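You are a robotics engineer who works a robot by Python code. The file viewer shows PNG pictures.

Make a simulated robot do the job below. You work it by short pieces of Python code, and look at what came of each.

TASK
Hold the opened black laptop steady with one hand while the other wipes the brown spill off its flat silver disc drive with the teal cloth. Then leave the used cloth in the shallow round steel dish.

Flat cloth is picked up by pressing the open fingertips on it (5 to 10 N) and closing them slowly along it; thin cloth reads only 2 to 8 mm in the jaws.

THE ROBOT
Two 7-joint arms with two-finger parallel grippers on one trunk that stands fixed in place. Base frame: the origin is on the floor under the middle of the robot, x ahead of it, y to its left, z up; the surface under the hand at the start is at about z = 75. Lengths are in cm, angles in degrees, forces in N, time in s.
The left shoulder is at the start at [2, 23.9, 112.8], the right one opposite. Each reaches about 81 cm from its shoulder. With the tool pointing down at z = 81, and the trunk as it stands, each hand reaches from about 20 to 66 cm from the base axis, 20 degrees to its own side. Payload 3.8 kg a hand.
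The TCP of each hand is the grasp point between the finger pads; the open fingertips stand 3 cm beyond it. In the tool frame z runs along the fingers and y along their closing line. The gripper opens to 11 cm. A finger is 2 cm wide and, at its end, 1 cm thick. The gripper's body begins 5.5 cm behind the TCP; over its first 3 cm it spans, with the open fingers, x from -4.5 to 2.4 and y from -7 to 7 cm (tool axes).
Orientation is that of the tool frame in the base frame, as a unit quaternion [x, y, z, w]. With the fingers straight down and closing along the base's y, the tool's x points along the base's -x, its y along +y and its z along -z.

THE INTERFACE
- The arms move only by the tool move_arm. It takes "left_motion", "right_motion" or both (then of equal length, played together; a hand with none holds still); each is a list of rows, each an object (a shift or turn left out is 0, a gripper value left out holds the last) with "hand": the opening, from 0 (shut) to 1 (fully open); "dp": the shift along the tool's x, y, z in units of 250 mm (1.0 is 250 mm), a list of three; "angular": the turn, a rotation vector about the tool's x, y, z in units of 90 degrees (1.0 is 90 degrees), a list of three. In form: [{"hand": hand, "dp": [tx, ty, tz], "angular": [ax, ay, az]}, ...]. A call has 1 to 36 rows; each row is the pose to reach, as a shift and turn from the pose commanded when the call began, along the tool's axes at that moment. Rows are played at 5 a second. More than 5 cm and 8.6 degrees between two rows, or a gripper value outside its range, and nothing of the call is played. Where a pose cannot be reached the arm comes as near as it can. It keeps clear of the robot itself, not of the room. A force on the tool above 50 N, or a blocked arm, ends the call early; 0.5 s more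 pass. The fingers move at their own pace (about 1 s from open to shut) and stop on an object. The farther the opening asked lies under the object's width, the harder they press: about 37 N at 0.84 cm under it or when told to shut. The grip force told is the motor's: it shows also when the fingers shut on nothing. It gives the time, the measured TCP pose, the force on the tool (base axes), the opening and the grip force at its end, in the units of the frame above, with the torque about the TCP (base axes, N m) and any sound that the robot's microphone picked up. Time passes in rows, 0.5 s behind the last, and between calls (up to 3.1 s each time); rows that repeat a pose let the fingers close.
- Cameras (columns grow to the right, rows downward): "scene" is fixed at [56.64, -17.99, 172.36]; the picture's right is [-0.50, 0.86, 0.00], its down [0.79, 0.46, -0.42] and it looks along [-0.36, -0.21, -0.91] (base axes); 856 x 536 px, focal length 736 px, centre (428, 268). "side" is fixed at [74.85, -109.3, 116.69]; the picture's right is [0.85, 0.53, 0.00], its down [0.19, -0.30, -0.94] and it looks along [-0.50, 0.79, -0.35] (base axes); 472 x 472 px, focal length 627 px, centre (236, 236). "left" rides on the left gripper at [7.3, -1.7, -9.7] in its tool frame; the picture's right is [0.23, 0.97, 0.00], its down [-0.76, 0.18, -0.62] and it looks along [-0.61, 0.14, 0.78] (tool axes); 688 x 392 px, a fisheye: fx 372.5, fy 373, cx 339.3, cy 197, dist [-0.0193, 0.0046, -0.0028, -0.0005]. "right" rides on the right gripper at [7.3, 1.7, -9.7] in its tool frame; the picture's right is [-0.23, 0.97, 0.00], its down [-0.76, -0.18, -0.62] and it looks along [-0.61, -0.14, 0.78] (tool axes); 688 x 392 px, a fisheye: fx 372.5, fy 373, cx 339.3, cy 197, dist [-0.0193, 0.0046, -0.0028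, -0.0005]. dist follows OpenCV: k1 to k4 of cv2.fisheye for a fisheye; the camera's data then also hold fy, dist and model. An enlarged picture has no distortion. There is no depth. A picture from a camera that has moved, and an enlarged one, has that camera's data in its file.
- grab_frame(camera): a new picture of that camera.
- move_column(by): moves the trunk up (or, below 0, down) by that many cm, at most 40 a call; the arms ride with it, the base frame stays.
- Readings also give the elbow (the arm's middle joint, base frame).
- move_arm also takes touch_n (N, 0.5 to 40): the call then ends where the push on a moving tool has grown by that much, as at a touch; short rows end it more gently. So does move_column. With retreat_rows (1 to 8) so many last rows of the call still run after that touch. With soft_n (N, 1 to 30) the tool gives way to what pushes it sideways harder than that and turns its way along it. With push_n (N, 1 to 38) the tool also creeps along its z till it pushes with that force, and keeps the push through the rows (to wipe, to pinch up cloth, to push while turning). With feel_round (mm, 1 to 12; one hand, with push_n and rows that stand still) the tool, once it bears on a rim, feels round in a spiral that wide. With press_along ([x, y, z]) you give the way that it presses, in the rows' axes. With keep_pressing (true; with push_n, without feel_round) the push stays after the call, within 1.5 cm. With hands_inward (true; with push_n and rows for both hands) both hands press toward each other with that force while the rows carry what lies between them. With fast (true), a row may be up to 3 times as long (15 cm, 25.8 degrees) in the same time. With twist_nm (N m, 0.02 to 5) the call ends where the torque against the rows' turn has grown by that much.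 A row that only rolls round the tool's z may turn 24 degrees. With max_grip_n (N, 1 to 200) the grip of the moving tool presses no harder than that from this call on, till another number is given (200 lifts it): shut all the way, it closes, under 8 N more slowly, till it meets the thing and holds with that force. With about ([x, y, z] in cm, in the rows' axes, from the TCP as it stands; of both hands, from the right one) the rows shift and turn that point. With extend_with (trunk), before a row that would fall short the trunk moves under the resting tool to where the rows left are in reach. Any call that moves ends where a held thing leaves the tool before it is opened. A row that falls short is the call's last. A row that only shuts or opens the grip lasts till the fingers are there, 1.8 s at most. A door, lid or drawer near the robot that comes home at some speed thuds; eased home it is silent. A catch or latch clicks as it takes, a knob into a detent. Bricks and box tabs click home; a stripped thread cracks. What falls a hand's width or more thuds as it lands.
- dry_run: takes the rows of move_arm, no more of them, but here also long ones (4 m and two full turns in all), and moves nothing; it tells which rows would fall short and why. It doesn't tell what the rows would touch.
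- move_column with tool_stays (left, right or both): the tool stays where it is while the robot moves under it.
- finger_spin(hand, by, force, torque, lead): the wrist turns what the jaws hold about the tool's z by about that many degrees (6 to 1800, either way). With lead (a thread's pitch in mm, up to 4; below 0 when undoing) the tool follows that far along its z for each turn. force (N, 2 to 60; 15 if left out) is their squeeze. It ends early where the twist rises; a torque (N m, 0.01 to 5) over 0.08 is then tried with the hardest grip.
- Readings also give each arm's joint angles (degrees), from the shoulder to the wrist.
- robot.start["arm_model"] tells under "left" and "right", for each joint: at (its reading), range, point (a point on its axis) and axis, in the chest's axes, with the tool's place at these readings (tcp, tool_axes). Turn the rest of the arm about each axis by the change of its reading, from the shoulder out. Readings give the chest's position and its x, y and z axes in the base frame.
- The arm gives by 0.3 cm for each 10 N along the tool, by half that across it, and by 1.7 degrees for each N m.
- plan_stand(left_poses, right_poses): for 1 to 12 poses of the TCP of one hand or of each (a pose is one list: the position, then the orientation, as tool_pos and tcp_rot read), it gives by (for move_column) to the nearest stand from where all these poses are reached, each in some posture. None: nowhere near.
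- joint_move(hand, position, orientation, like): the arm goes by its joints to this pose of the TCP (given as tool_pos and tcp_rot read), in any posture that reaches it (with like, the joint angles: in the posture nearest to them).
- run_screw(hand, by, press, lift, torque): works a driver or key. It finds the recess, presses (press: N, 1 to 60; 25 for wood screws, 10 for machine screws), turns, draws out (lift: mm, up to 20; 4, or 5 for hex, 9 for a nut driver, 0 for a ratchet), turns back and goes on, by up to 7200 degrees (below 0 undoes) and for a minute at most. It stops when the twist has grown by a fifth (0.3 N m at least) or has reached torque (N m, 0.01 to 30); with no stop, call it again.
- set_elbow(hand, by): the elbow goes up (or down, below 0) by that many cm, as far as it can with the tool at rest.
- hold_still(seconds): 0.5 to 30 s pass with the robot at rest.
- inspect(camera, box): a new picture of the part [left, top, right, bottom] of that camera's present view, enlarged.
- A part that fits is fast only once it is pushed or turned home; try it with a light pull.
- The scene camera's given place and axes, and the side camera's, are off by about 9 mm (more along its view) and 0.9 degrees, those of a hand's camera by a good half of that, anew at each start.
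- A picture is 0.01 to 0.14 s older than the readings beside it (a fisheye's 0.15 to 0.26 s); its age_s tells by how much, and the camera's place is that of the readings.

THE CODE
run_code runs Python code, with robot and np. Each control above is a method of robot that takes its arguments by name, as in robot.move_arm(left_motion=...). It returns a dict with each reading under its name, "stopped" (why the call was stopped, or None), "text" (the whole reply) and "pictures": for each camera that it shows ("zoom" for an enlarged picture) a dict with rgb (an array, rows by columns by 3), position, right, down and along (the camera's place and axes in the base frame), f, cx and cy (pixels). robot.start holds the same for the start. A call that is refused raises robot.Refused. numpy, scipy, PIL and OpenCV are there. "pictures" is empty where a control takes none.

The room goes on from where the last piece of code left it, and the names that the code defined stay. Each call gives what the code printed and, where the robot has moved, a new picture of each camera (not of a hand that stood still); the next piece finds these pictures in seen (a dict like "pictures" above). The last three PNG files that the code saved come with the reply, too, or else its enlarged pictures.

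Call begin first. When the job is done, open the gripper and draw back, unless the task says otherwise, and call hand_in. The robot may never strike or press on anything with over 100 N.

Request:
begin()

```text
The code runs in /workdir/runs/start0.
t: 0.0
left_tool_pos: [43.99, -8.09, 110.17]
left_tcp_rot: [-0.002, 1.0, 0.001, 0.0]
left_force: [0.4, -0.3, 0.2]
left_ft_torque: [-0.01, -0.01, -0.02]
left_finger_gap: 11.02
left_gripper_force: 0.1
left_joint angles: [94.8, -7.6, -63.9, 66.0, 83.7, -115.2, 73.3]
left_elbow: [33.56, 16.92, 116.95]
right_tool_pos: [31.46, -37.22, 105.78]
right_tcp_rot: [0.0, 1.0, -0.001, 0.001]
right_force: [0.1, 0.1, -0.4]
right_ft_torque: [0.01, -0.04, 0.01]
right_finger_gap: 10.99
right_gripper_force: 0.0
right_joint angles: [68.6, 77.2, -41.7, 124.0, 102.0, -115.2, 47.5]
right_elbow: [11.14, -55.23, 111.78]
trunk travel left (down, up): [-22.5, 34.5]
chest position: [0.04, 0.09, 112.71]
chest axes: [[1.0, 0.0, 0.0], [0.0, 1.0, 0.0], [0.0, 0.0, 1.0]]
at 0 s; pictures: scene, right, left, side
```

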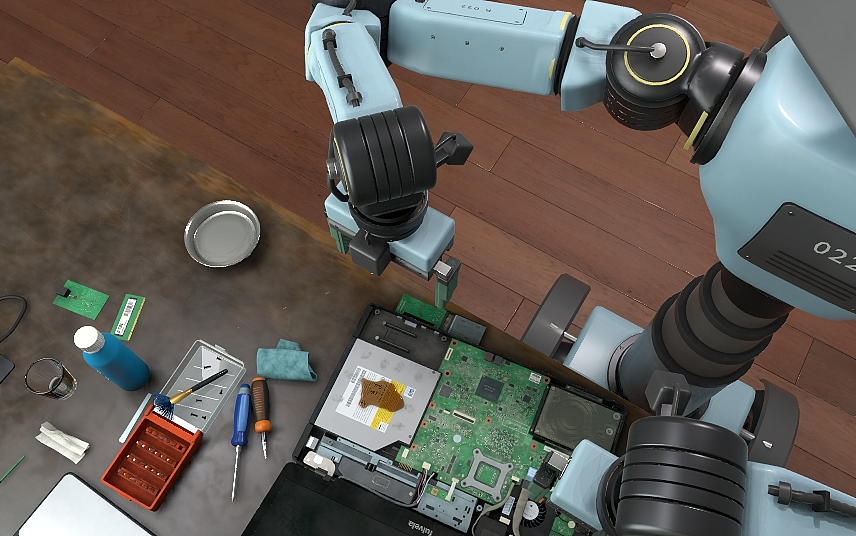

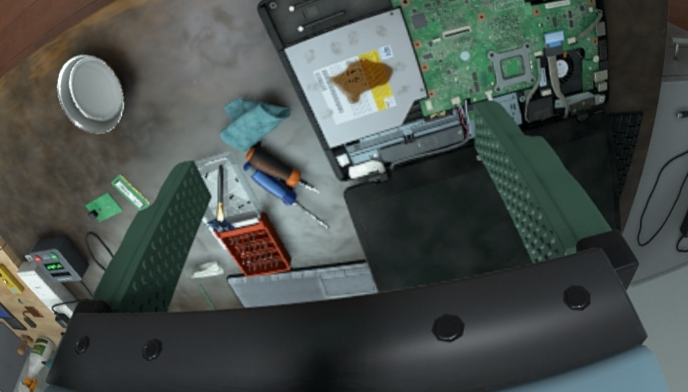

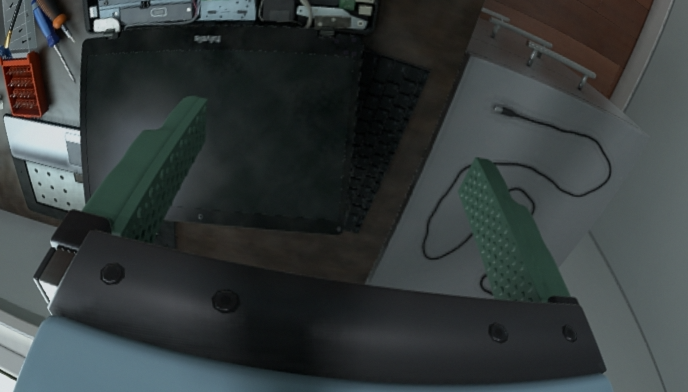

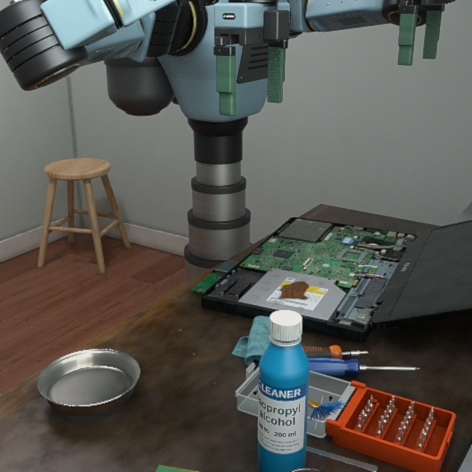

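```python
import numpy as np, json
print(robot.start.keys())
print({k:(v if k!='pictures' else None) for k,v in robot.start.items() if k not in('text',)})
for k,v in robot.start['pictures'].items():
    print(k,{a:b for a,b in v.items() if a!='rgb'})
r1=robot.inspect(camera='scene',box=[230,280,490,500])
r2=robot.inspect(camera='side',box=[180,190,472,400])
r3=robot.inspect(camera='scene',box=[400,280,700,536])
```

```text
dict_keys(['stopped', 'text', 't', 'left_tool_pos', 'left_tcp_rot', 'left_force', 'left_ft_torque', 'left_finger_gap', 'left_gripper_force', 'left_joint angles', 'left_elbow', 'right_tool_pos', 'right_tcp_rot', 'right_force', 'right_ft_torque', 'right_finger_gap', 'right_gripper_force', 'right_joint angles', 'right_elbow', 'trunk travel left (down, up)', 'chest position', 'chest axes', 'pictures', 'arm_model'])
{'stopped': None, 't': 0.0, 'left_tool_pos': [43.99, -8.09, 110.17], 'left_tcp_rot': [-0.002, 1.0, 0.001, 0.0], 'left_force': [0.4, -0.3, 0.2], 'left_ft_torque': [-0.01, -0.01, -0.02], 'left_finger_gap': 11.02, 'left_gripper_force': 0.1, 'left_joint angles': [94.8, -7.6, -63.9, 66.0, 83.7, -115.2, 73.3], 'left_elbow': [33.56, 16.92, 116.95], 'right_tool_pos': [31.46, -37.22, 105.78], 'right_tcp_rot': [0.0, 1.0, -0.001, 0.001], 'right_force': [0.1, 0.1, -0.4], 'right_ft_torque': [0.01, -0.04, 0.01], 'right_finger_gap': 10.99, 'right_gripper_force': 0.0, 'right_joint angles': [68.6, 77.2, -41.7, 124.0, 102.0, -115.2, 47.5], 'right_elbow': [11.14, -55.23, 111.78], 'trunk travel left (down, up)': [-22.5, 34.5], 'chest position': [0.04, 0.09, 112.71], 'chest axes': [[1.0, 0.0, 0.0], [0.0, 1.0, 0.0], [0.0, 0.0, 1.0]], 'pictures': None, 'arm_model': {'left': {'at': [94.75, -7.57, -63.92, 65.96, 83.68, -115.17, 73.27], 'range': [[-66.0, 170.0], [-23.0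, 147.0], [-147.0, 147.0], [2.0, 144.0], [-164.0, 164.0], [-115.0, 115.0], [-172.0, 172.0]], 'point': [[2.0, 16.98, 0.0], [2.0, 23.88, 0.0], [11.55, 22.61, 0.79], [33.39, 17.0, 3.92], [38.74, 9.47, 7.66], [44.03, -8.08, 16.26], [44.03, -8.07, 10.76]], 'axis': [[0.0, -1.0, 0.0], [-0.0829, 0.0, 0.9966], [-0.9879, 0.1317, -0.0821], [0.0167, -0.4359, -0.8999], [-0.2616, 0.8667, -0.4247], [-0.9573, -0.289, -0.0002], [0.0, -0.0007, 1.0]], 'slides': [False, False, False, False, False, False, False], 'tcp': [44.03, -8.06, -2.74], 'tool_axes': [[-1.0, -0.0012, 0.0], [-0.0012, 1.0, 0.0007], [0.0, 0.0007, -1.0]]}, 'right': {'at': [68.57, 77.18, -41.7, 123.99, 102.03, -115.17, 47.51], 'range': [[-66.0, 170.0], [-23.0, 147.0], [-147.0, 147.0], [2.0, 144.0], [-164.0, 164.0], [-115.0, 115.0], [-172.0, 172.0]], 'point': [[2.0, -16.98, 0.0], [2.0, -23.88, 0.0], [4.0, -33.31, -0.78], [11.25, -54.88, -1.26], [19.03, -50.67, 3.35], [31.4, -37.16, 11.95], [31.4, -37.17, 6.45]], 'axis': [[0.0, -1.0, 0.0], [-0.3653, 0.0, -0.9309], [0.2066, -0.9751, -0.0811], [-0.4347, -0.1657, 0.8852], [0.6113, 0.6675, 0.4251], [0.7374, -0.6755, 0.0002], [0.0001, -0.0002, -1.0]], 'slides': [False, False, False, False, False, False, False], 'tcp': [31.4, -37.17, -7.05], 'tool_axes': [[-1.0, 0.0, -0.0001], [0.0, 1.0, -0.0002], [0.0001, -0.0002, -1.0]]}}}
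scene {'position': array([ 56.64, -17.99, 172.36]), 'right': array([-0.504 ,  0.8637,  0.    ]), 'down': array([ 0.785 ,  0.458 , -0.4172]), 'along': array([-0.3603, -0.2102, -0.9088]), 'f': 736.3, 'cx': 428.0, 'cy': 268.0, 'age_s': 0.036}
right {'position': array([ 24.01, -35.43, 115.43]), 'right': array([2.278e-01, 9.738e-01, 1.000e-04]), 'down': array([ 0.7615, -0.1782,  0.6232]), 'along': array([ 0.6068, -0.1419, -0.7821]), 'f': 372.5, 'cx': 339.3, 'cy': 197.0, 'fy': 373.0, 'dist': array([-0.0193,  0.0046, -0.0028, -0.0005]), 'model': 'fisheye', 'age_s': 0.204}
left {'position': array([ 36.66,  -9.82, 119.83]), 'right': array([-2.291e-01,  9.734e-01,  9.000e-04]), 'down': array([0.7605, 0.1785, 0.6243]), 'along': array([ 0.6075,  0.1437, -0.7812]), 'f': 372.5, 'cx': 339.3, 'cy': 197.0, 'fy': 373.0, 'dist': array([-0.0193,  0.0046, -0.0028, -0.0005]), 'model': 'fisheye', 'age_s': 0.208}
side {'position': array([  74.85, -109.3 ,  116.69]), 'right': array([0.8454, 0.5342, 0.    ]), 'down': array([ 0.1885, -0.2983, -0.9357]), 'along': array([-0.4999,  0.791 , -0.3528]), 'f': 627.1, 'cx': 236.0, 'cy': 236.0, 'age_s': 0.045}
at 0 s; pictures: 002_zoom.png, 003_zoom.png, 004_zoom.png
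```

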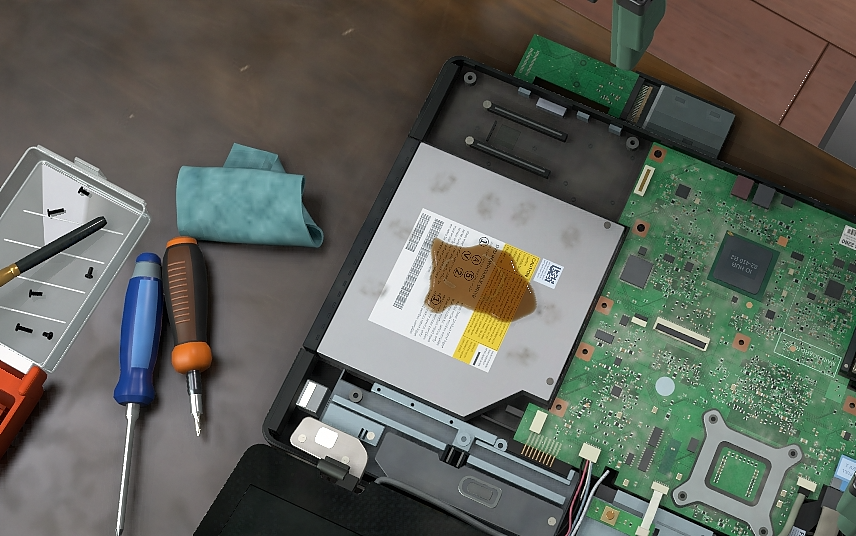

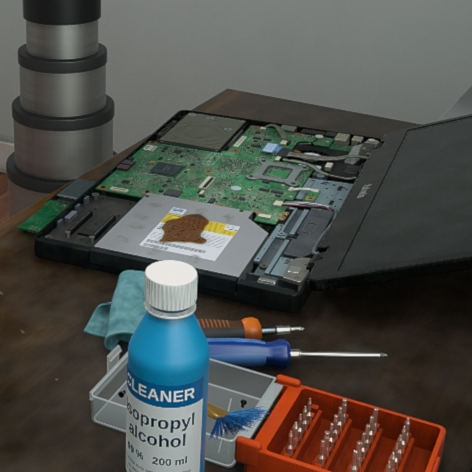

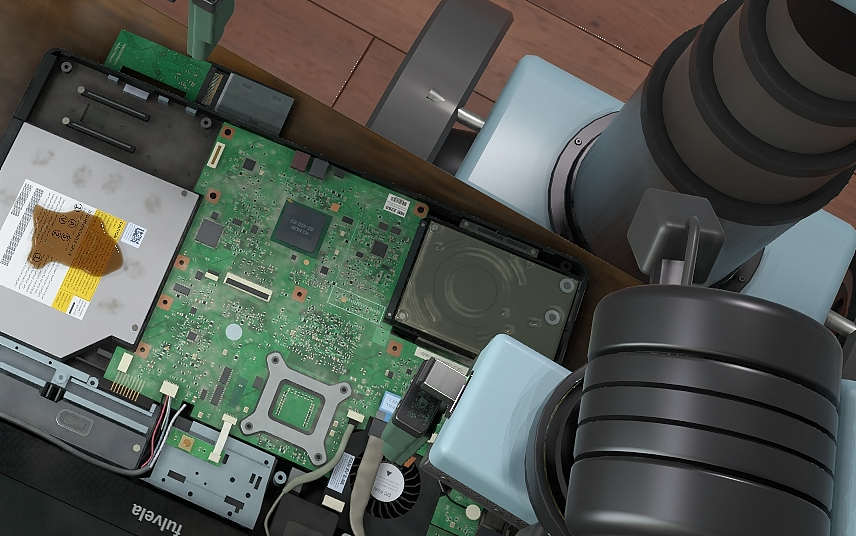

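```python
import cv2
from PIL import Image
from scipy.spatial.transform import Rotation as Rot
def ray(c,u,v):
    if c.get('model')=='fisheye':
        K=np.array([[c['f'],0,c['cx']],[0,c['fy'],c['cy']],[0,0,1.]])
        x,y=cv2.fisheye.undistortPoints(np.array([[[u,v]]],float),K,np.array(c['dist'],float))[0,0]
    else:
        x=(u-c['cx'])/c['f'];y=(v-c['cy'])/c['f']
    d=x*np.array(c['right'])+y*np.array(c['down'])+np.array(c['along'])
    return np.array(c['position'],float),d/np.linalg.norm(d)
def onz(c,u,v,z):
    p,d=ray(c,u,v); return p+d*(z-p[2])/d[2]
def tri(*obs):
    A=np.zeros((3,3));b=np.zeros(3);rs=[]
    for c,u,v in obs:
        p,d=ray(c,u,v);M=np.eye(3)-np.outer(d,d);A+=M;b+=M@p;rs.append((p,M))
    X=np.linalg.solve(A,b)
    return X.round(2),[round(float(np.linalg.norm(M@(X-p))),2) for p,M in rs]
def proj(c,X):
    v=np.array(X,float)-np.array(c['position'])
    q=np.array([v@np.array(c['right']),v@np.array(c['down']),v@np.array(c['along'])])
    if c.get('model')=='fisheye':
        K=np.array([[c['f'],0,c['cx']],[0,c['fy'],c['cy']],[0,0,1.]])
        return cv2.fisheye.projectPoints(q.reshape(1,1,3),np.zeros(3),np.zeros(3),K,np.array(c['dist'],float))[0][0,0]
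    return np.array([c['cx']+c['f']*q[0]/q[2],c['cy']+c['f']*q[1]/q[2]])
S0=robot.start['pictures']
Z1=r1['pictures']['zoom'];Z2=r2['pictures']['zoom'];Z3=r3['pictures']['zoom']
for z in (Z1,Z2,Z3): print({a:b for a,b in z.items() if a!='rgb'},z['rgb'].shape)
print('spill',tri((Z1,480,280),(Z2,184,228),(S0['right'],362,77)))
print('drive corner near-right',tri((Z1,421,143),(Z2,96,246),(S0['right'],285,48)))
print('drive corner far-right',tri((Z1,318,350),(Z2,241,277),(S0['right'],330,147)))
print('drive corner near-left',tri((Z1,627,226),(Z2,144,197),(S0['right'],402,7)))
print('dish',tri((S0['scene'],222,233),(S0['side'],88,375),(S0['right'],90,93)))
print('cloth',tri((Z1,245,205),(S0['right'],252,122)))
for n,(u,v) in dict(c1=(178,167),c2=(177,238),c3=(322,246),c4=(303,175),c5=(234,144),c6=(278,153)).items(): print(n,onz(Z1,u,v,76).round(1))
for n,(u,v) in dict(hd1=(432,222),hd2=(582,277),hd3=(555,375),hd4=(397,322),heat=(297,405),chip=(302,227)).items(): print(n,onz(Z3,u,v,78).round(1))
r4=robot.inspect(camera='right',box=[200,70,340,190])
r5=robot.inspect(camera='scene',box=[235,325,335,405])
```

```text
{'position': array([ 56.64, -17.99, 172.36]), 'right': array([-0.504 ,  0.8637,  0.    ]), 'down': array([ 0.785 ,  0.458 , -0.4172]), 'along': array([-0.3603, -0.2102, -0.9088]), 'f': 1794.0, 'cx': 593.7, 'cy': -29.2, 'age_s': 0.036} (536, 856, 3)
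{'position': array([  74.85, -109.3 ,  116.69]), 'right': array([0.8454, 0.5342, 0.    ]), 'down': array([ 0.1885, -0.2983, -0.9357]), 'along': array([-0.4999,  0.791 , -0.3528]), 'f': 1013.7, 'cx': 90.5, 'cy': 140.6, 'age_s': 0.045} (472, 472, 3)
{'position': array([ 56.64, -17.99, 172.36]), 'right': array([-0.504 ,  0.8637,  0.    ]), 'down': array([ 0.785 ,  0.458 , -0.4172]), 'along': array([-0.3603, -0.2102, -0.9088]), 'f': 1541.7, 'cx': 172.6, 'cy': -25.1, 'age_s': 0.036} (536, 856, 3)
spill (array([ 38.1 , -36.03,  77.62]), [0.13, 0.23, 0.21])
drive corner near-right (array([ 33.11, -43.02,  77.49]), [0.15, 0.35, 0.34])
drive corner far-right (array([ 45.87, -41.45,  77.52]), [0.35, 0.42, 0.21])
drive corner near-left (array([ 31.29, -30.67,  77.06]), [0.05, 0.03, 0.06])
dish (array([ 29.66, -68.21,  78.35]), [0.2, 0.12, 0.19])
cloth (array([ 40.73, -49.79,  76.61]), [0.15, 0.15])
c1 [ 40.7 -54.4  76. ]
c2 [ 44.1 -52.   76. ]
c3 [ 40.4 -44.8  76. ]
c4 [ 37.6 -48.   76. ]
c5 [ 38.  -52.4  76. ]
c6 [ 37.2 -50.   76. ]
hd1 [ 25.8 -17.2  78. ]
hd2 [24.2 -7.6 78. ]
hd3 [30.5 -6.6 78. ]
hd4 [ 32.5 -16.2  78. ]
heat [ 39.9 -19.2  78. ]
chip [ 30.2 -24.1  78. ]
at 0 s; pictures: 005_zoom.png, 006_zoom.png
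```

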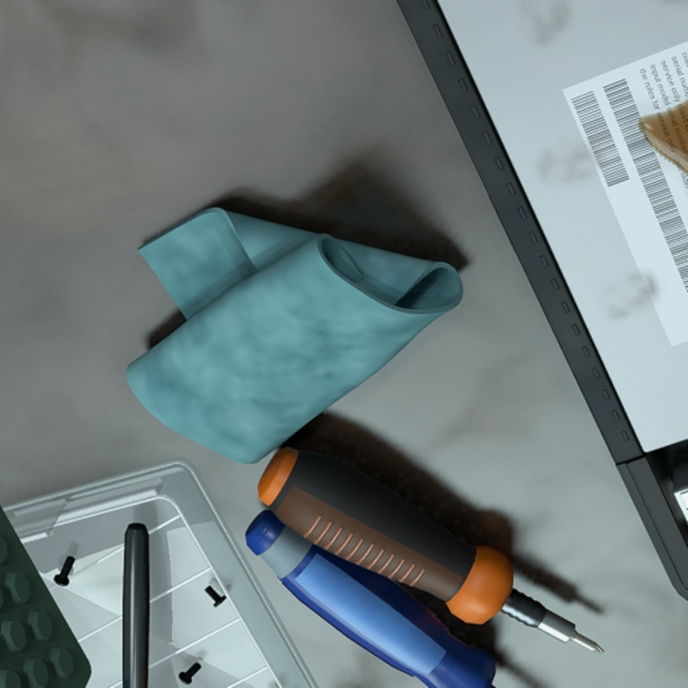

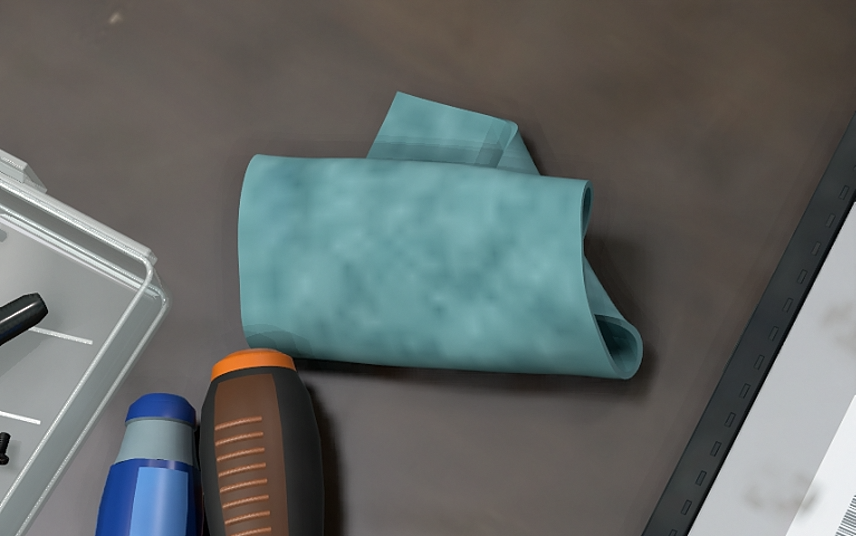

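```python
Z4=r4['pictures']['zoom'];Z5=r5['pictures']['zoom']
pts=dict(tipcorner=((398,92),(139,248)),fold=((515,123),(217,208)),topR=((588,182),(322,236)),loopend=((637,362),(460,285)),topL=((255,156),(129,372)),botL=((247,340),(250,463)),orange=((254,352),(272,470)),blue=((162,396),(256,525)))
for n,(a,b) in pts.items(): print(n,tri((Z5,*a),(Z4,*b)))
r6=robot.inspect(camera='side',box=[215,295,315,395])
r7=robot.inspect(camera='scene',box=[160,180,290,285])
```

```text
tipcorner (array([ 38.01, -52.46,  76.49]), [0.19, 0.19])
fold (array([ 37.4 , -50.01,  76.7 ]), [0.25, 0.25])
topR (array([ 38.04, -47.38,  78.33]), [0.13, 0.13])
loopend (array([ 40.44, -44.83,  77.21]), [0.17, 0.17])
topL (array([ 40.76, -53.8 ,  77.37]), [0.14, 0.14])
botL (array([ 43.97, -51.75,  77.41]), [0.21, 0.21])
orange (array([ 44.16, -51.26,  77.7 ]), [0.09, 0.09])
blue (array([ 45.78, -52.39,  77.55]), [0.12, 0.12])
at 0 s; pictures: 007_zoom.png, 008_zoom.png
```

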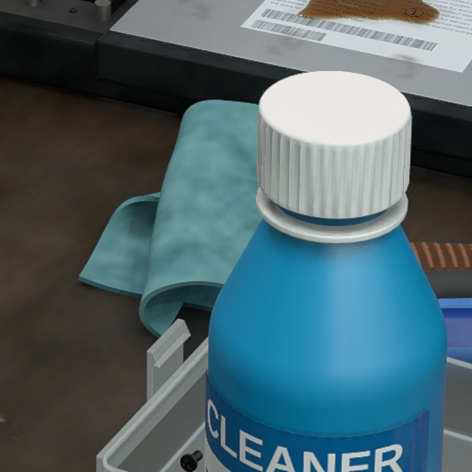

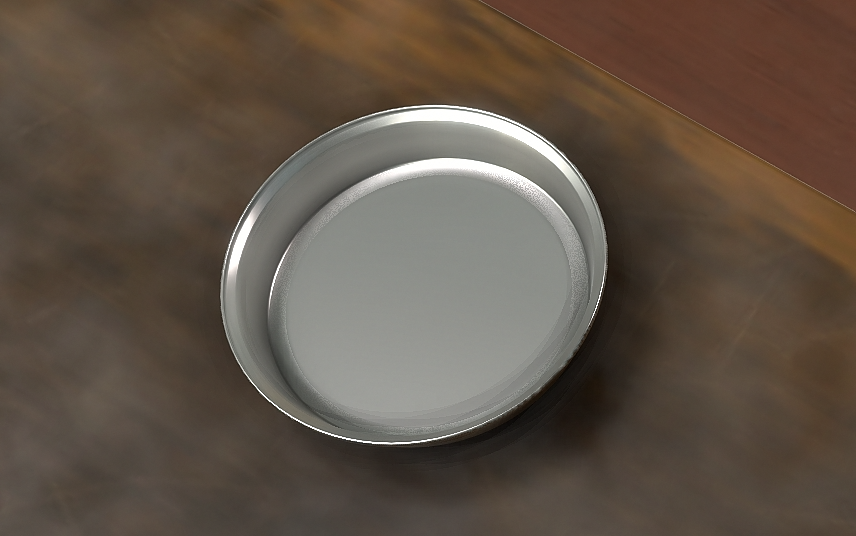

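```python
R0=Rot.from_quat([0,1,0,0])
def Rdown(yaw,tiltx=0,tilty=0): return Rot.from_euler('z',yaw,degrees=True)*R0*Rot.from_euler('xy',[tiltx,tilty],degrees=True)
last=dict(robot.start)
def upd(r):
    global last
    for k,v in r.items():
        if k not in('pictures',): last[k]=v
    return r
def pose(h): return np.array(last[h+'_tool_pos'],float),Rot.from_quat(last[h+'_tcp_rot'])
def rows_to(h,wps,step=3.0,astep=7.0,hand=None,n=None,start=None):
    p0,Q0=start if start is not None else pose(h)
    rows=[];pp,QQ=p0,Q0
    for (p,Q) in wps:
        p=np.array(p,float); Q=QQ if Q is None else Q
        rv=(QQ.inv()*Q).as_rotvec()
        k=n or max(1,int(np.ceil(max(np.linalg.norm(p-pp)/step,np.degrees(np.linalg.norm(rv))/astep))))
        for i in range(1,k+1):
            pi=pp+(p-pp)*i/k;Qi=QQ*Rot.from_rotvec(rv*i/k)
            row={'dp':(Q0.inv().apply(pi-p0)/25).tolist(),'angular':(np.degrees((Q0.inv()*Qi).as_rotvec())/90).tolist()}
            if hand is not None: row['hand']=hand
            rows.append(row)
        pp,QQ=p,Q
    return rows
def show(r,hs=('left','right')):
    print('t',r.get('t'),'stopped',r['stopped'])
    for h in hs:
        if h+'_tool_pos' in r: print(' ',h,r[h+'_tool_pos'],r[h+'_tcp_rot'],'F',r[h+'_force'],'T',r[h+'_ft_torque'],'gap',r[h+'_finger_gap'],'gf',r[h+'_gripper_force'],'J',r[h+'_joint angles'],'elb',r[h+'_elbow'])
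    known=('t:','left_','right_','trunk','chest')
    for l in r['text'].split('\n'):
        if not l.startswith(known): print('  #',l)
def go(h,p,Q=None,step=3.0,astep=7.0,hand=None,**kw):
    rows=rows_to(h,[(p,Q)],step,astep,hand)
    r=upd(robot.move_arm(**{h+'_motion':rows},**kw));show(r,(h,));return r
rl=rows_to('left',[([34,-10,98],Rdown(0))])
rr=rows_to('right',[([40.3,-49.3,92],Rdown(-62))])
print(robot.dry_run(left_motion=rl)['text'])
print(robot.dry_run(right_motion=rr)['text'])
print('bottle cap',tri((S0['scene'],87,338),(S0['side'],286,318)))
print('handle end',tri((Z1,192,358),(Z4,480,585)))
```

```text
every row is in reach
every row is in reach
bottle cap (array([ 52.47, -66.41,  91.06]), [0.34, 0.34])
handle end (array([ 49.21, -47.12,  77.33]), [0.13, 0.13])
at 0 s; pictures: scene, side
```

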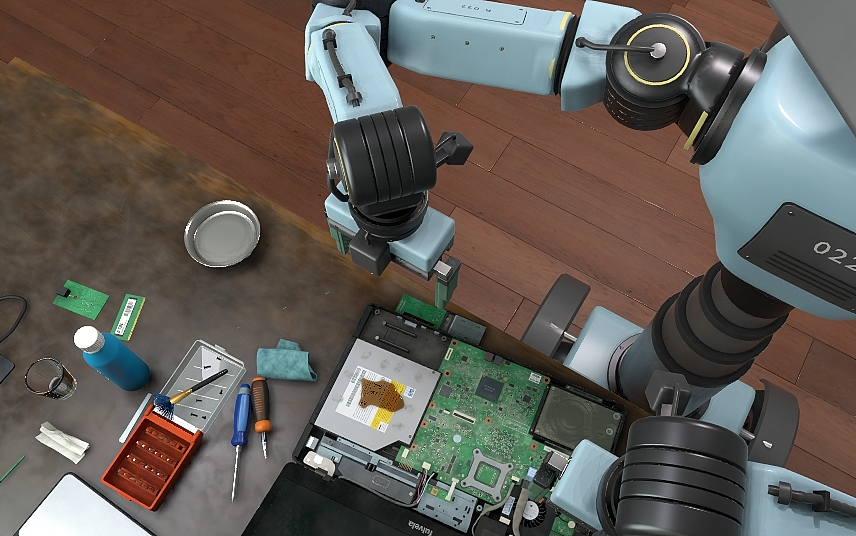

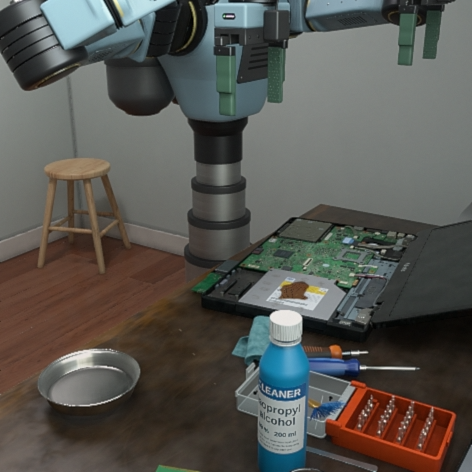

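```python
go('left',[28,-8,96],Rdown(0))
go('right',[40.3,-49.3,90],Rdown(-62))
```

```text
t 2.1 stopped None
  left [28.09, -7.96, 95.93] [-0.002, 1.0, 0.001, 0.001] F [-0.7, -0.6, 0.4] T [0.0, 0.01, 0.0] gap 11.02 gf 0.1 J [92.2, 0.6, -88.0, 108.2, 92.7, -91.3, 107.7] elb [34.14, 21.49, 114.06]
  # left joints allow a turn about the tool's z of: [280.0, -60.0]
t 4.4 stopped None
  right [40.22, -49.01, 89.92] [0.515, 0.857, -0.001, -0.001] F [0.0, -0.1, 0.1] T [-0.02, 0.04, 0.01] gap 10.99 gf 0.1 J [51.7, 76.2, -51.0, 95.7, 81.8, -92.5, 78.3] elb [10.94, -54.73, 108.58]
  # right joints allow a turn about the tool's z of: [90.0, -250.0]
at 4 s; pictures: scene, right, left, side
```

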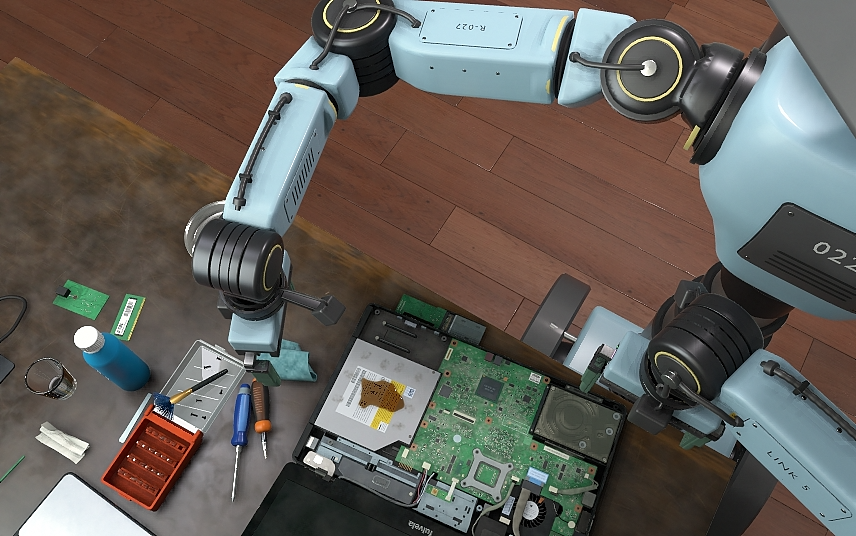

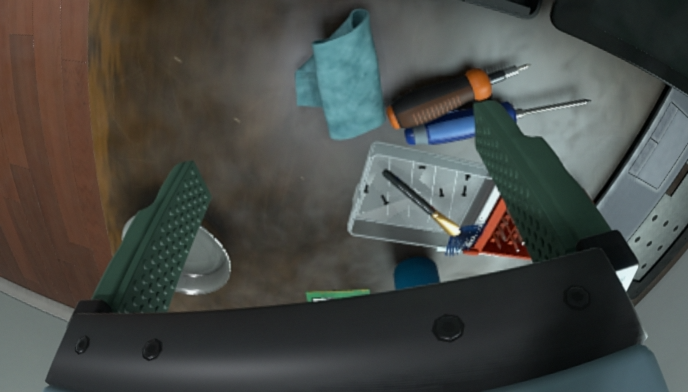

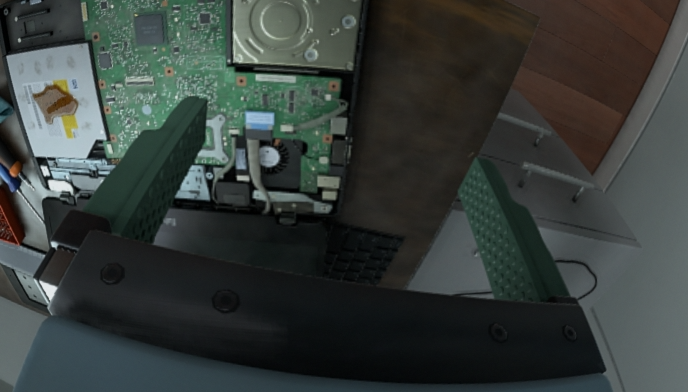

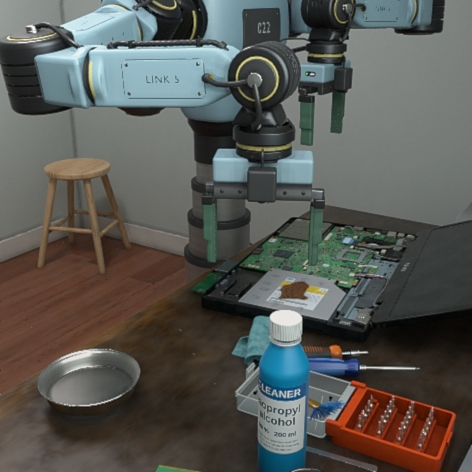

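```python
S1=dict(seen)
Z6=robot.inspect(camera='right',box=[270,0,440,160])['pictures']['zoom']
Z7=robot.inspect(camera='left',box=[200,0,400,150])['pictures']['zoom']
Z8=robot.inspect(camera='scene',box=[490,360,660,536])['pictures']['zoom']
```

```text
at 4 s; pictures: 015_zoom.png, 016_zoom.png, 017_zoom.png
```

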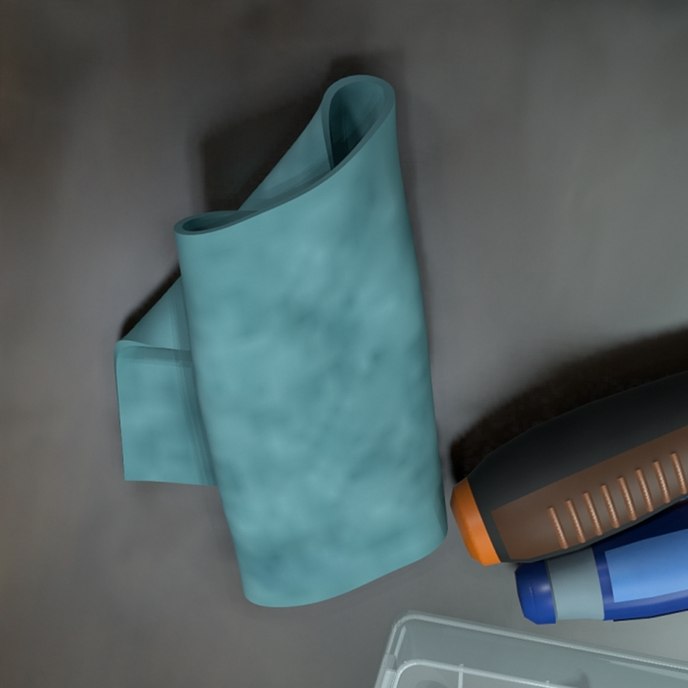

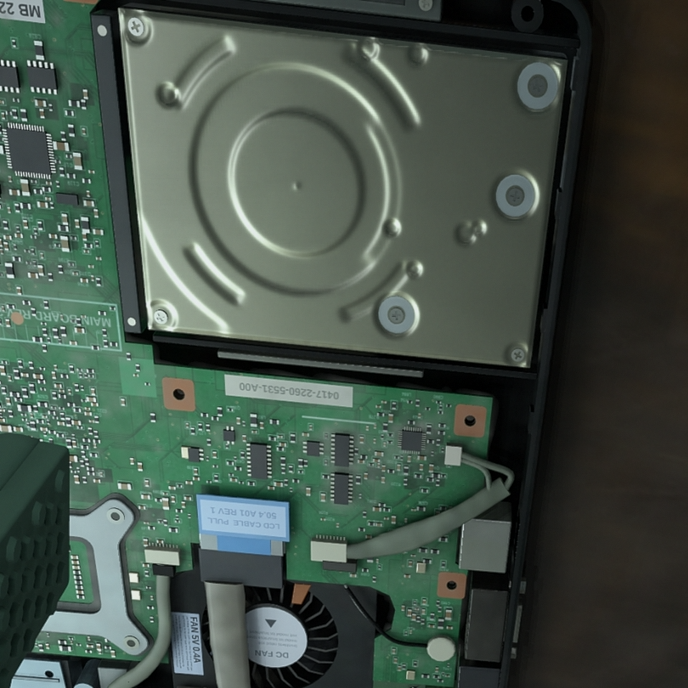

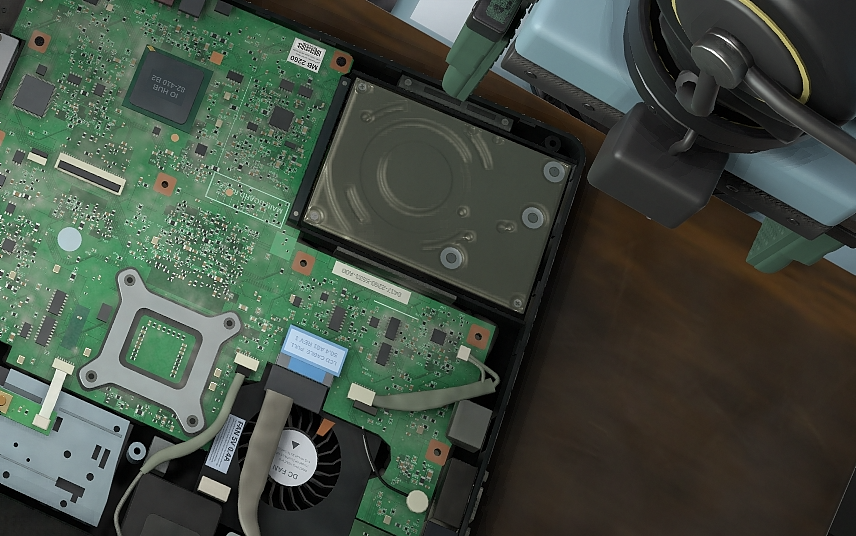

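```python
pts=dict(hd_s1=((136,27),(364,87)),hd_s2=((538,87),(555,171)),hd_s3=((517,354),(518,301)),hd_s4=((161,317),(315,215)),boss=((527,13),(552,143)),pad1=((179,395),(303,263)),pad2=((470,421),(478,336)),pad3=((451,585),(437,452)),coin=((440,649),(417,501)))
for n,(a,b) in pts.items(): print(n,tri((Z7,*a),(Z8,*b)))
for n,(u,v) in dict(rim1=(590,40),rim2=(562,300),rim3=(545,450),rim4=(522,650)).items(): print(n,onz(Z7,u,v,77.6).round(2))
pts=dict(tipcorner=((398,92),(139,248),(125,480)),fold=((515,123),(217,208),(118,345)),topR=((588,182),(322,236),(177,229)),loopend=((637,362),(460,285),(375,79)),topL=((255,156),(129,372),(246,598)),botL=((247,340),(250,463),(444,540)),orange=((254,352),(272,470),(466,522)))
for n,(a,b,c) in pts.items(): print(n,tri((Z5,*a),(Z4,*b),(Z6,*c)),tri((Z4,*b),(Z6,*c)))
for n,(u,v) in dict(h1=(470,475),h2=(540,430),h3=(620,395),h4=(686,375)).items(): print(n,onz(Z6,u,v,76.5).round(2))
Z9=robot.inspect(camera='left',box=[310,0,390,80])['pictures']['zoom']
Z10=robot.inspect(camera='side',box=[280,200,400,290])['pictures']['zoom']
Z11=robot.inspect(camera='scene',box=[570,385,660,475])['pictures']['zoom']
```

```text
hd_s1 (array([ 25.25, -16.72,  75.86]), [0.04, 0.04])
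hd_s2 (array([24.34, -7.71, 75.6 ]), [0.21, 0.21])
hd_s3 (array([30.34, -6.78, 76.06]), [0.26, 0.26])
hd_s4 (array([ 31.48, -15.93,  76.08]), [0.16, 0.16])
boss (array([23.04, -8.28, 74.9 ]), [0.19, 0.19])
pad1 (array([ 33.53, -15.42,  75.92]), [0.19, 0.19])
pad2 (array([32.47, -7.59, 75.89]), [0.28, 0.28])
pad3 (array([37.59, -7.06, 76.02]), [0.3, 0.3])
coin (array([39.78, -6.96, 76.28]), [0.32, 0.32])
rim1 [23.03 -6.78 77.6 ]
rim2 [28.34 -5.92 77.6 ]
rim3 [32.15 -5.32 77.6 ]
rim4 [38.43 -4.35 77.6 ]
tipcorner (array([ 38.05, -52.53,  76.59]), [0.29, 0.11, 0.22]) (array([ 38.1 , -52.83,  76.28]), [0.07, 0.07])
fold (array([ 37.45, -50.1 ,  76.69]), [0.34, 0.17, 0.19]) (array([ 37.52, -50.4 ,  76.39]), [0.01, 0.01])
topR (array([ 38.07, -47.51,  78.28]), [0.24, 0.02, 0.22]) (array([ 38.13, -47.68,  78.13]), [0.1, 0.1])
loopend (array([ 40.49, -44.98,  77.08]), [0.29, 0.07, 0.22]) (array([ 40.58, -45.15,  76.92]), [0.07, 0.07])
topL (array([ 40.75, -53.84,  77.53]), [0.24, 0.07, 0.19]) (array([ 40.76, -54.01,  77.45]), [0.08, 0.08])
botL (array([ 43.97, -51.8 ,  77.48]), [0.28, 0.13, 0.15]) (array([ 44.01, -52.01,  77.36]), [0.01, 0.01])
orange (array([ 44.16, -51.3 ,  77.75]), [0.14, 0.05, 0.1]) (array([ 44.2 , -51.42,  77.65]), [0.03, 0.03])
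h1 [ 44.26 -51.04  76.5 ]
h2 [ 45.19 -49.89  76.5 ]
h3 [ 46.32 -48.92  76.5 ]
h4 [ 47.29 -48.28  76.5 ]
at 4 s; pictures: 018_zoom.png, 019_zoom.png, 020_zoom.png
```

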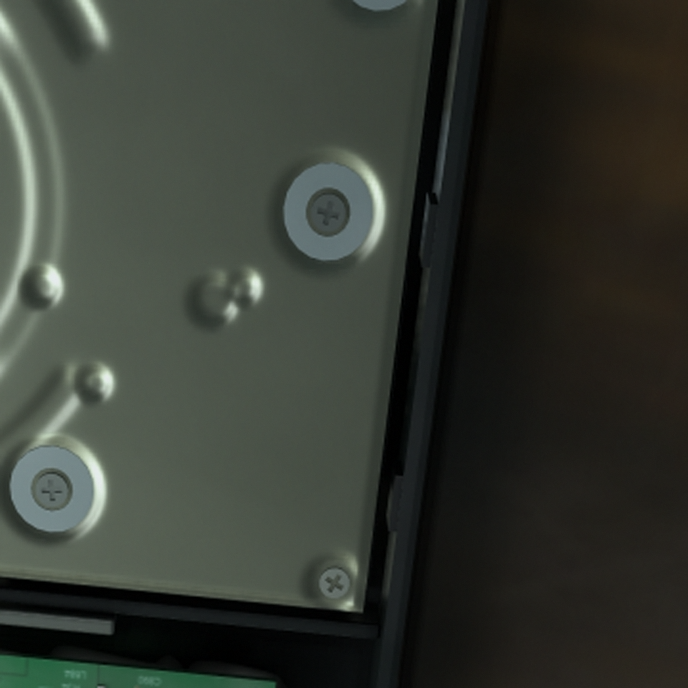

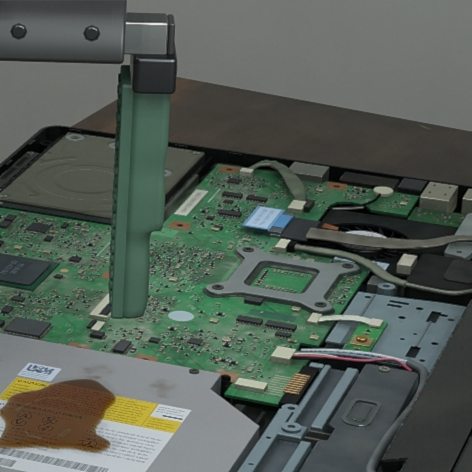

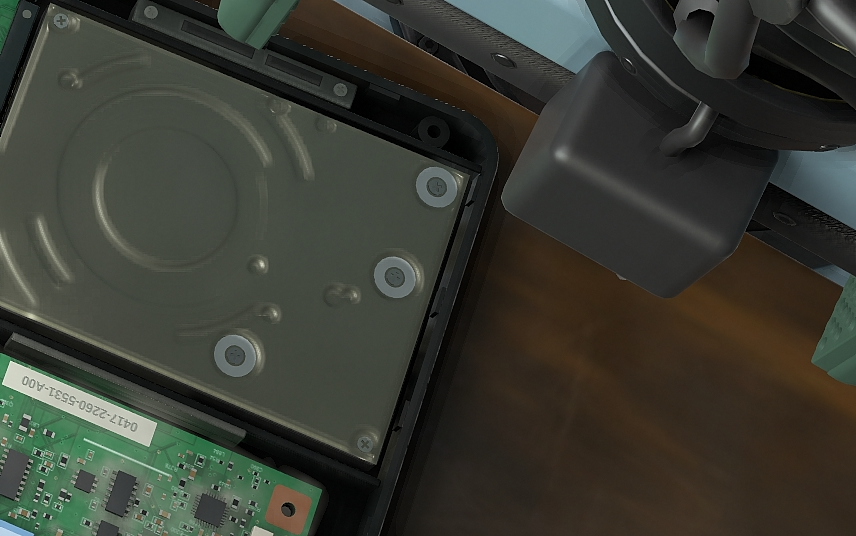

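```python
go('right',[40.55,-49.2,83],Rdown(-65),step=2,hand=0.8)
c=robot.grab_frame(camera='right')['pictures']['right']
Z12=robot.inspect(camera='right',box=[190,20,510,260])['pictures']['zoom']
p,Q=pose('right');g=last['right_finger_gap']
im=Z12['rgb'].copy()
for dz,col in((3,(255,255,0)),(p[2]-75,(255,0,0))):
  for s in(-1,1):
    P=[p+Q.apply([x,s*y,dz]) for x,y in((-1,g/2),(1,g/2),(1,g/2+1),(-1,g/2+1))]
    cv2.polylines(im,[np.array([proj(Z12,q) for q in P]).astype(np.int32)],True,col,1)
Image.fromarray(im).save('a.png')
```

```text
t 5.5 stopped None
  right [40.56, -49.35, 83.05] [0.537, 0.844, 0.0, -0.001] F [-0.5, 0.0, 0.6] T [0.03, 0.0, 0.05] gap 8.8 gf 0.0 J [45.2, 73.8, -53.6, 91.8, 78.5, -83.3, 79.7] elb [11.15, -54.29, 105.96]
  # right joints allow a turn about the tool's z of: [90.0, -250.0]
at 6 s; pictures: scene, right, side, a.png
```

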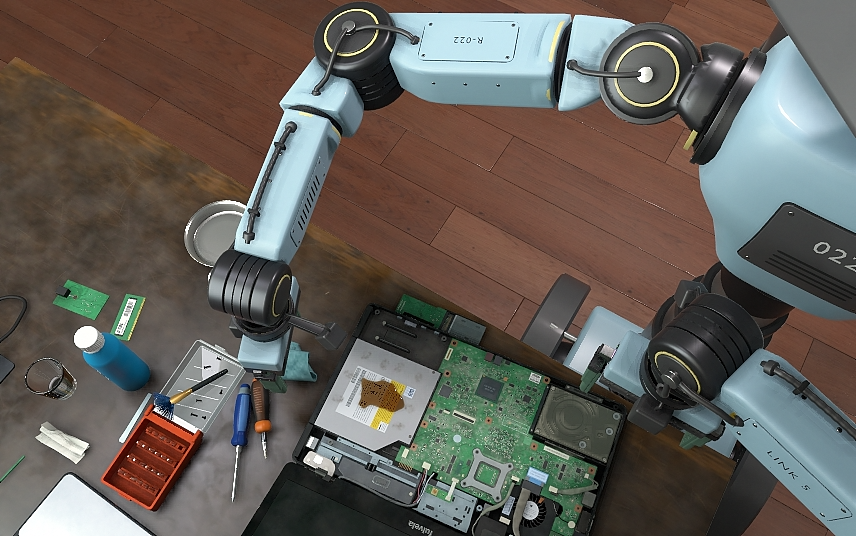

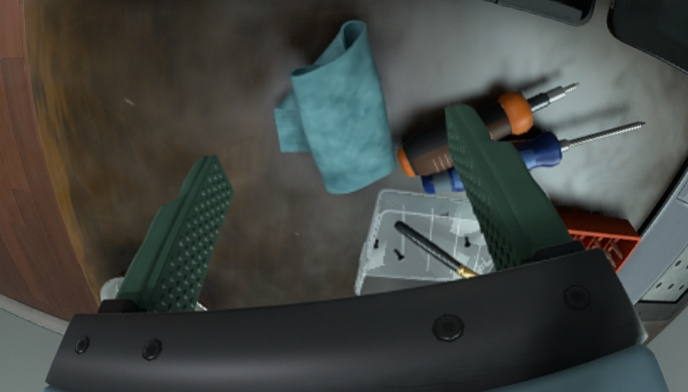

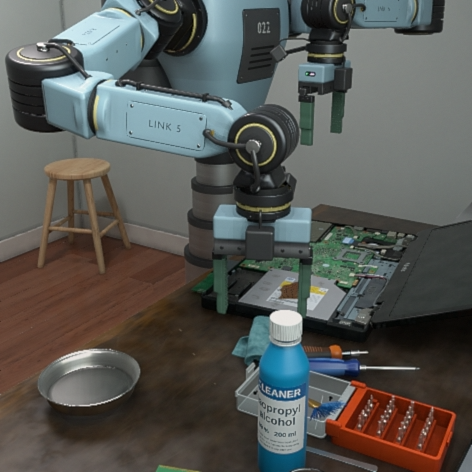

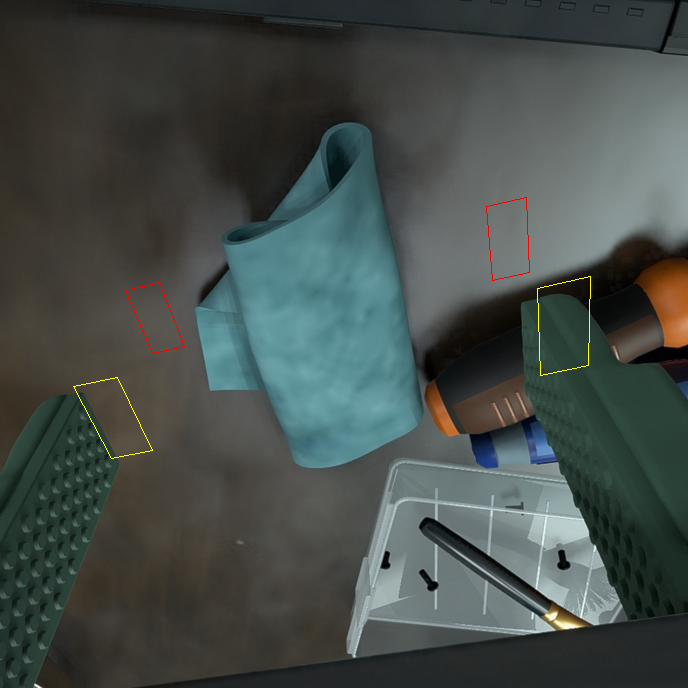

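```python
w=np.array([0.906,0.423,0]);a=np.array([-0.423,0.906,0])
pc=np.array([40.55,-49.25,0])+0.3*w+0.1*a
go('right',pc+[0,0,80],Rdown(-65),step=1.5)
r=go('right',pc+[0,0,77.3],Rdown(-65),step=0.25,touch_n=3)
```

```text
t 6.5 stopped None
  right [40.82, -48.97, 79.96] [0.536, 0.844, 0.001, -0.001] F [-0.7, -0.3, -0.2] T [-0.01, -0.05, 0.03] gap 8.8 gf 0.1 J [43.0, 71.4, -54.6, 89.3, 76.6, -80.0, 79.4] elb [11.79, -53.75, 104.76]
  # right joints allow a turn about the tool's z of: [90.0, -250.0]
t 9.1 stopped stopped in row 10 (right hand): the force on the tool changed by as much as was asked; the commanded pose now lies on the row's line, as far along as the tool got
  right [40.68, -49.15, 77.87] [0.539, 0.842, 0.001, 0.0] F [0.1, 0.7, -0.3] T [-0.05, 0.01, -0.02] gap 8.8 gf 0.0 J [43.5, 70.7, -58.1, 87.6, 76.4, -76.9, 79.6] elb [12.07, -53.33, 104.03]
  # right joints allow a turn about the tool's z of: [90.0, -250.0]
  # stopped in row 10 (right hand): the force on the tool changed by as much as was asked; the commanded pose now lies on the row's line, as far along as the tool got
at 9 s; pictures: scene, right, side
```

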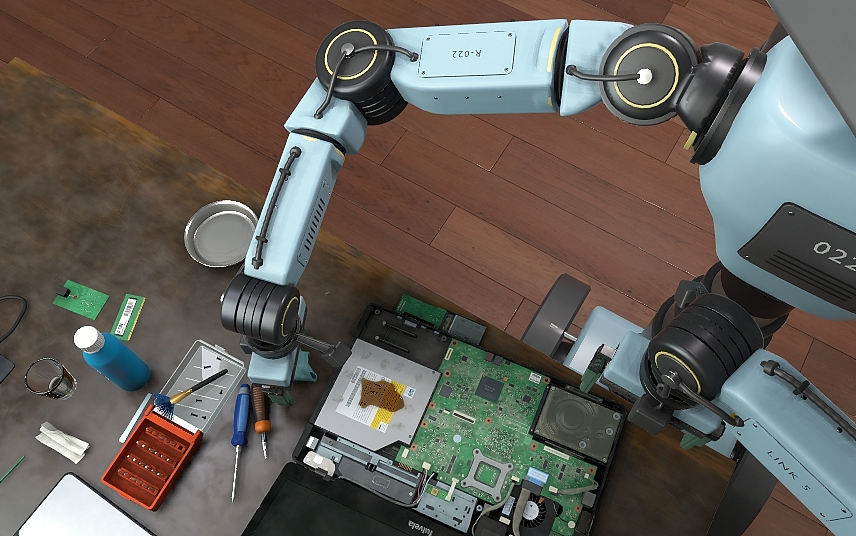

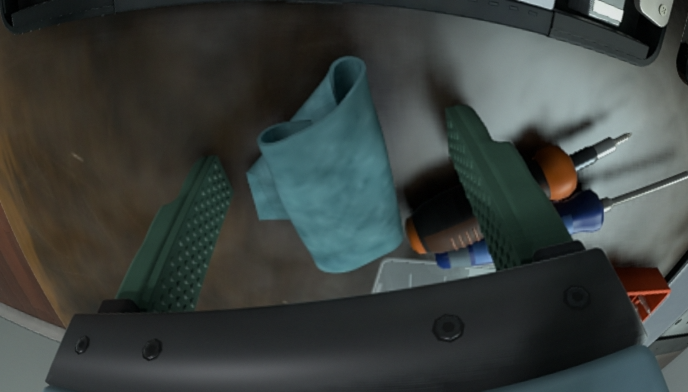

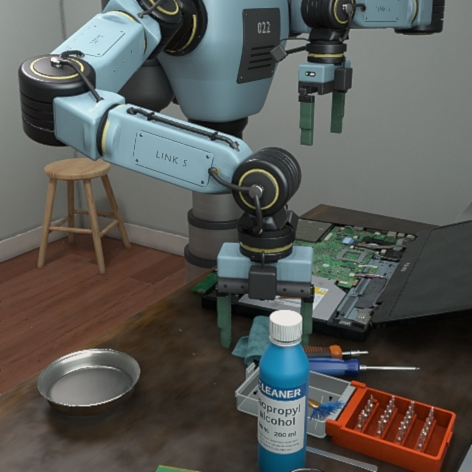

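```python
p,Q=pose('right')
go('right',[p[0]+0.05,p[1]-0.1,78.95],Rdown(-65),step=0.6)
rows=[{'hand':float(h)} for h in np.linspace(0.76,0.25,14)]
r=upd(robot.move_arm(right_motion=rows));show(r,('right',))
Z=robot.inspect(camera='right',box=[220,30,470,280])
```

```text
t 9.8 stopped None
  right [40.82, -49.19, 79.17] [0.537, 0.843, -0.002, 0.001] F [-0.5, -0.1, 0.3] T [0.0, -0.02, -0.01] gap 8.8 gf 0.1 J [44.2, 71.3, -57.6, 88.3, 76.6, -78.1, 79.4] elb [12.34, -53.54, 104.83]
  # right joints allow a turn about the tool's z of: [90.0, -250.0]
t 13.8 stopped None
  right [40.84, -49.17, 79.17] [0.537, 0.843, -0.002, 0.001] F [-0.6, -0.7, 0.1] T [0.02, 0.0, 0.03] gap 2.7 gf 0.1 J [44.3, 71.3, -57.6, 88.3, 76.6, -78.1, 79.4] elb [12.34, -53.54, 104.83]
  # right joints allow a turn about the tool's z of: [90.0, -250.0]
at 14 s; pictures: scene, right, side, 030_zoom.png
```

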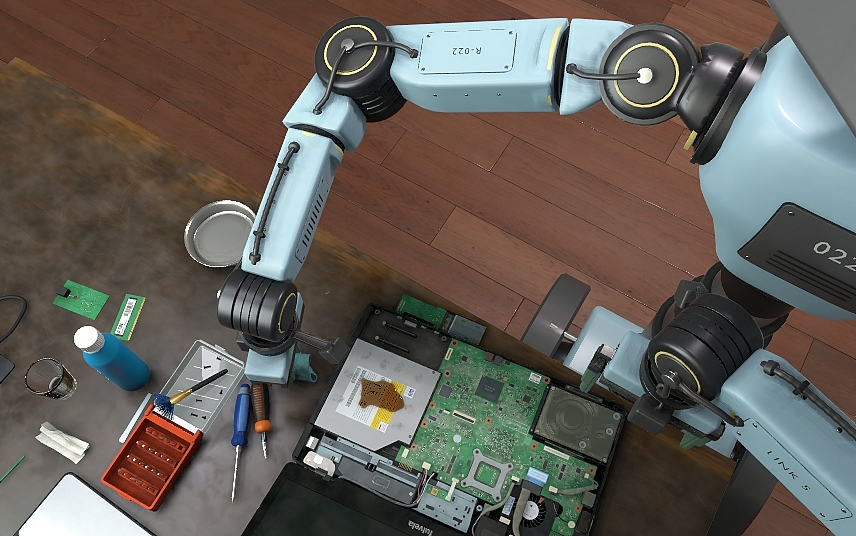

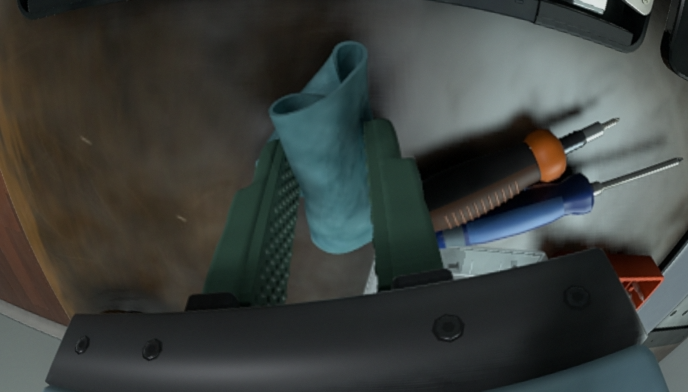

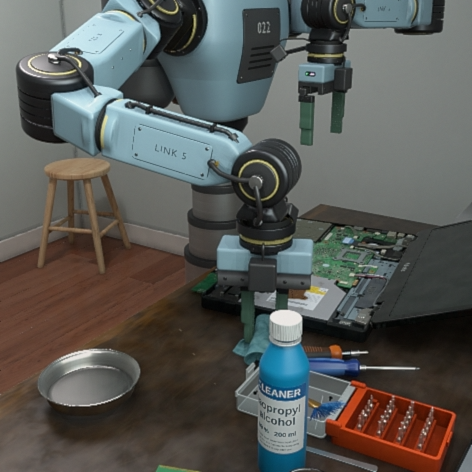

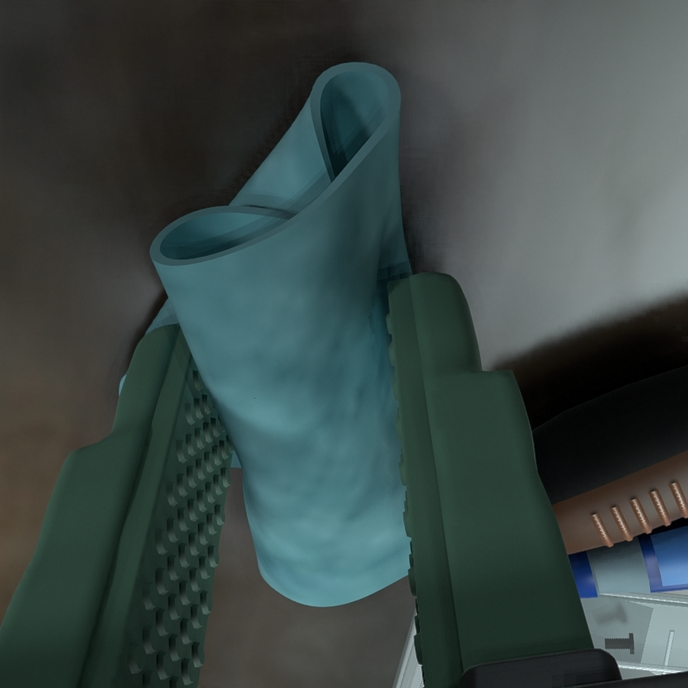

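```python
rows=[{'hand':float(h)} for h in np.linspace(0.22,0.0,9)]+[{'hand':0.0}]*3
r=upd(robot.move_arm(right_motion=rows));show(r,('right',))
Z=robot.inspect(camera='right',box=[220,30,470,280])
p,Q=pose('right')
go('right',p+[0,0,7],None,step=1.0)
Z=robot.inspect(camera='right',box=[220,30,470,280])
Z=robot.inspect(camera='side',box=[205,260,325,380])
```

```text
t 18.0 stopped None
  right [40.84, -49.17, 79.18] [0.537, 0.843, -0.002, 0.001] F [-0.6, 0.1, 0.6] T [-0.01, -0.01, 0.0] gap 0.38 gf 23.8 J [44.3, 71.3, -57.6, 88.3, 76.6, -78.2, 79.4] elb [12.34, -53.54, 104.83]
  # right joints allow a turn about the tool's z of: [90.0, -250.0]
t 19.9 stopped None
  right [40.79, -49.23, 86.0] [0.537, 0.843, -0.001, 0.0] F [-0.4, -0.1, 0.1] T [0.01, 0.02, 0.01] gap 0.38 gf 23.9 J [49.1, 74.8, -53.7, 93.4, 79.8, -87.0, 80.6] elb [11.44, -54.37, 107.03]
  # right joints allow a turn about the tool's z of: [90.0, -250.0]
at 20 s; pictures: scene, right, side, 033_zoom.png, 035_zoom.png, 036_zoom.png
```

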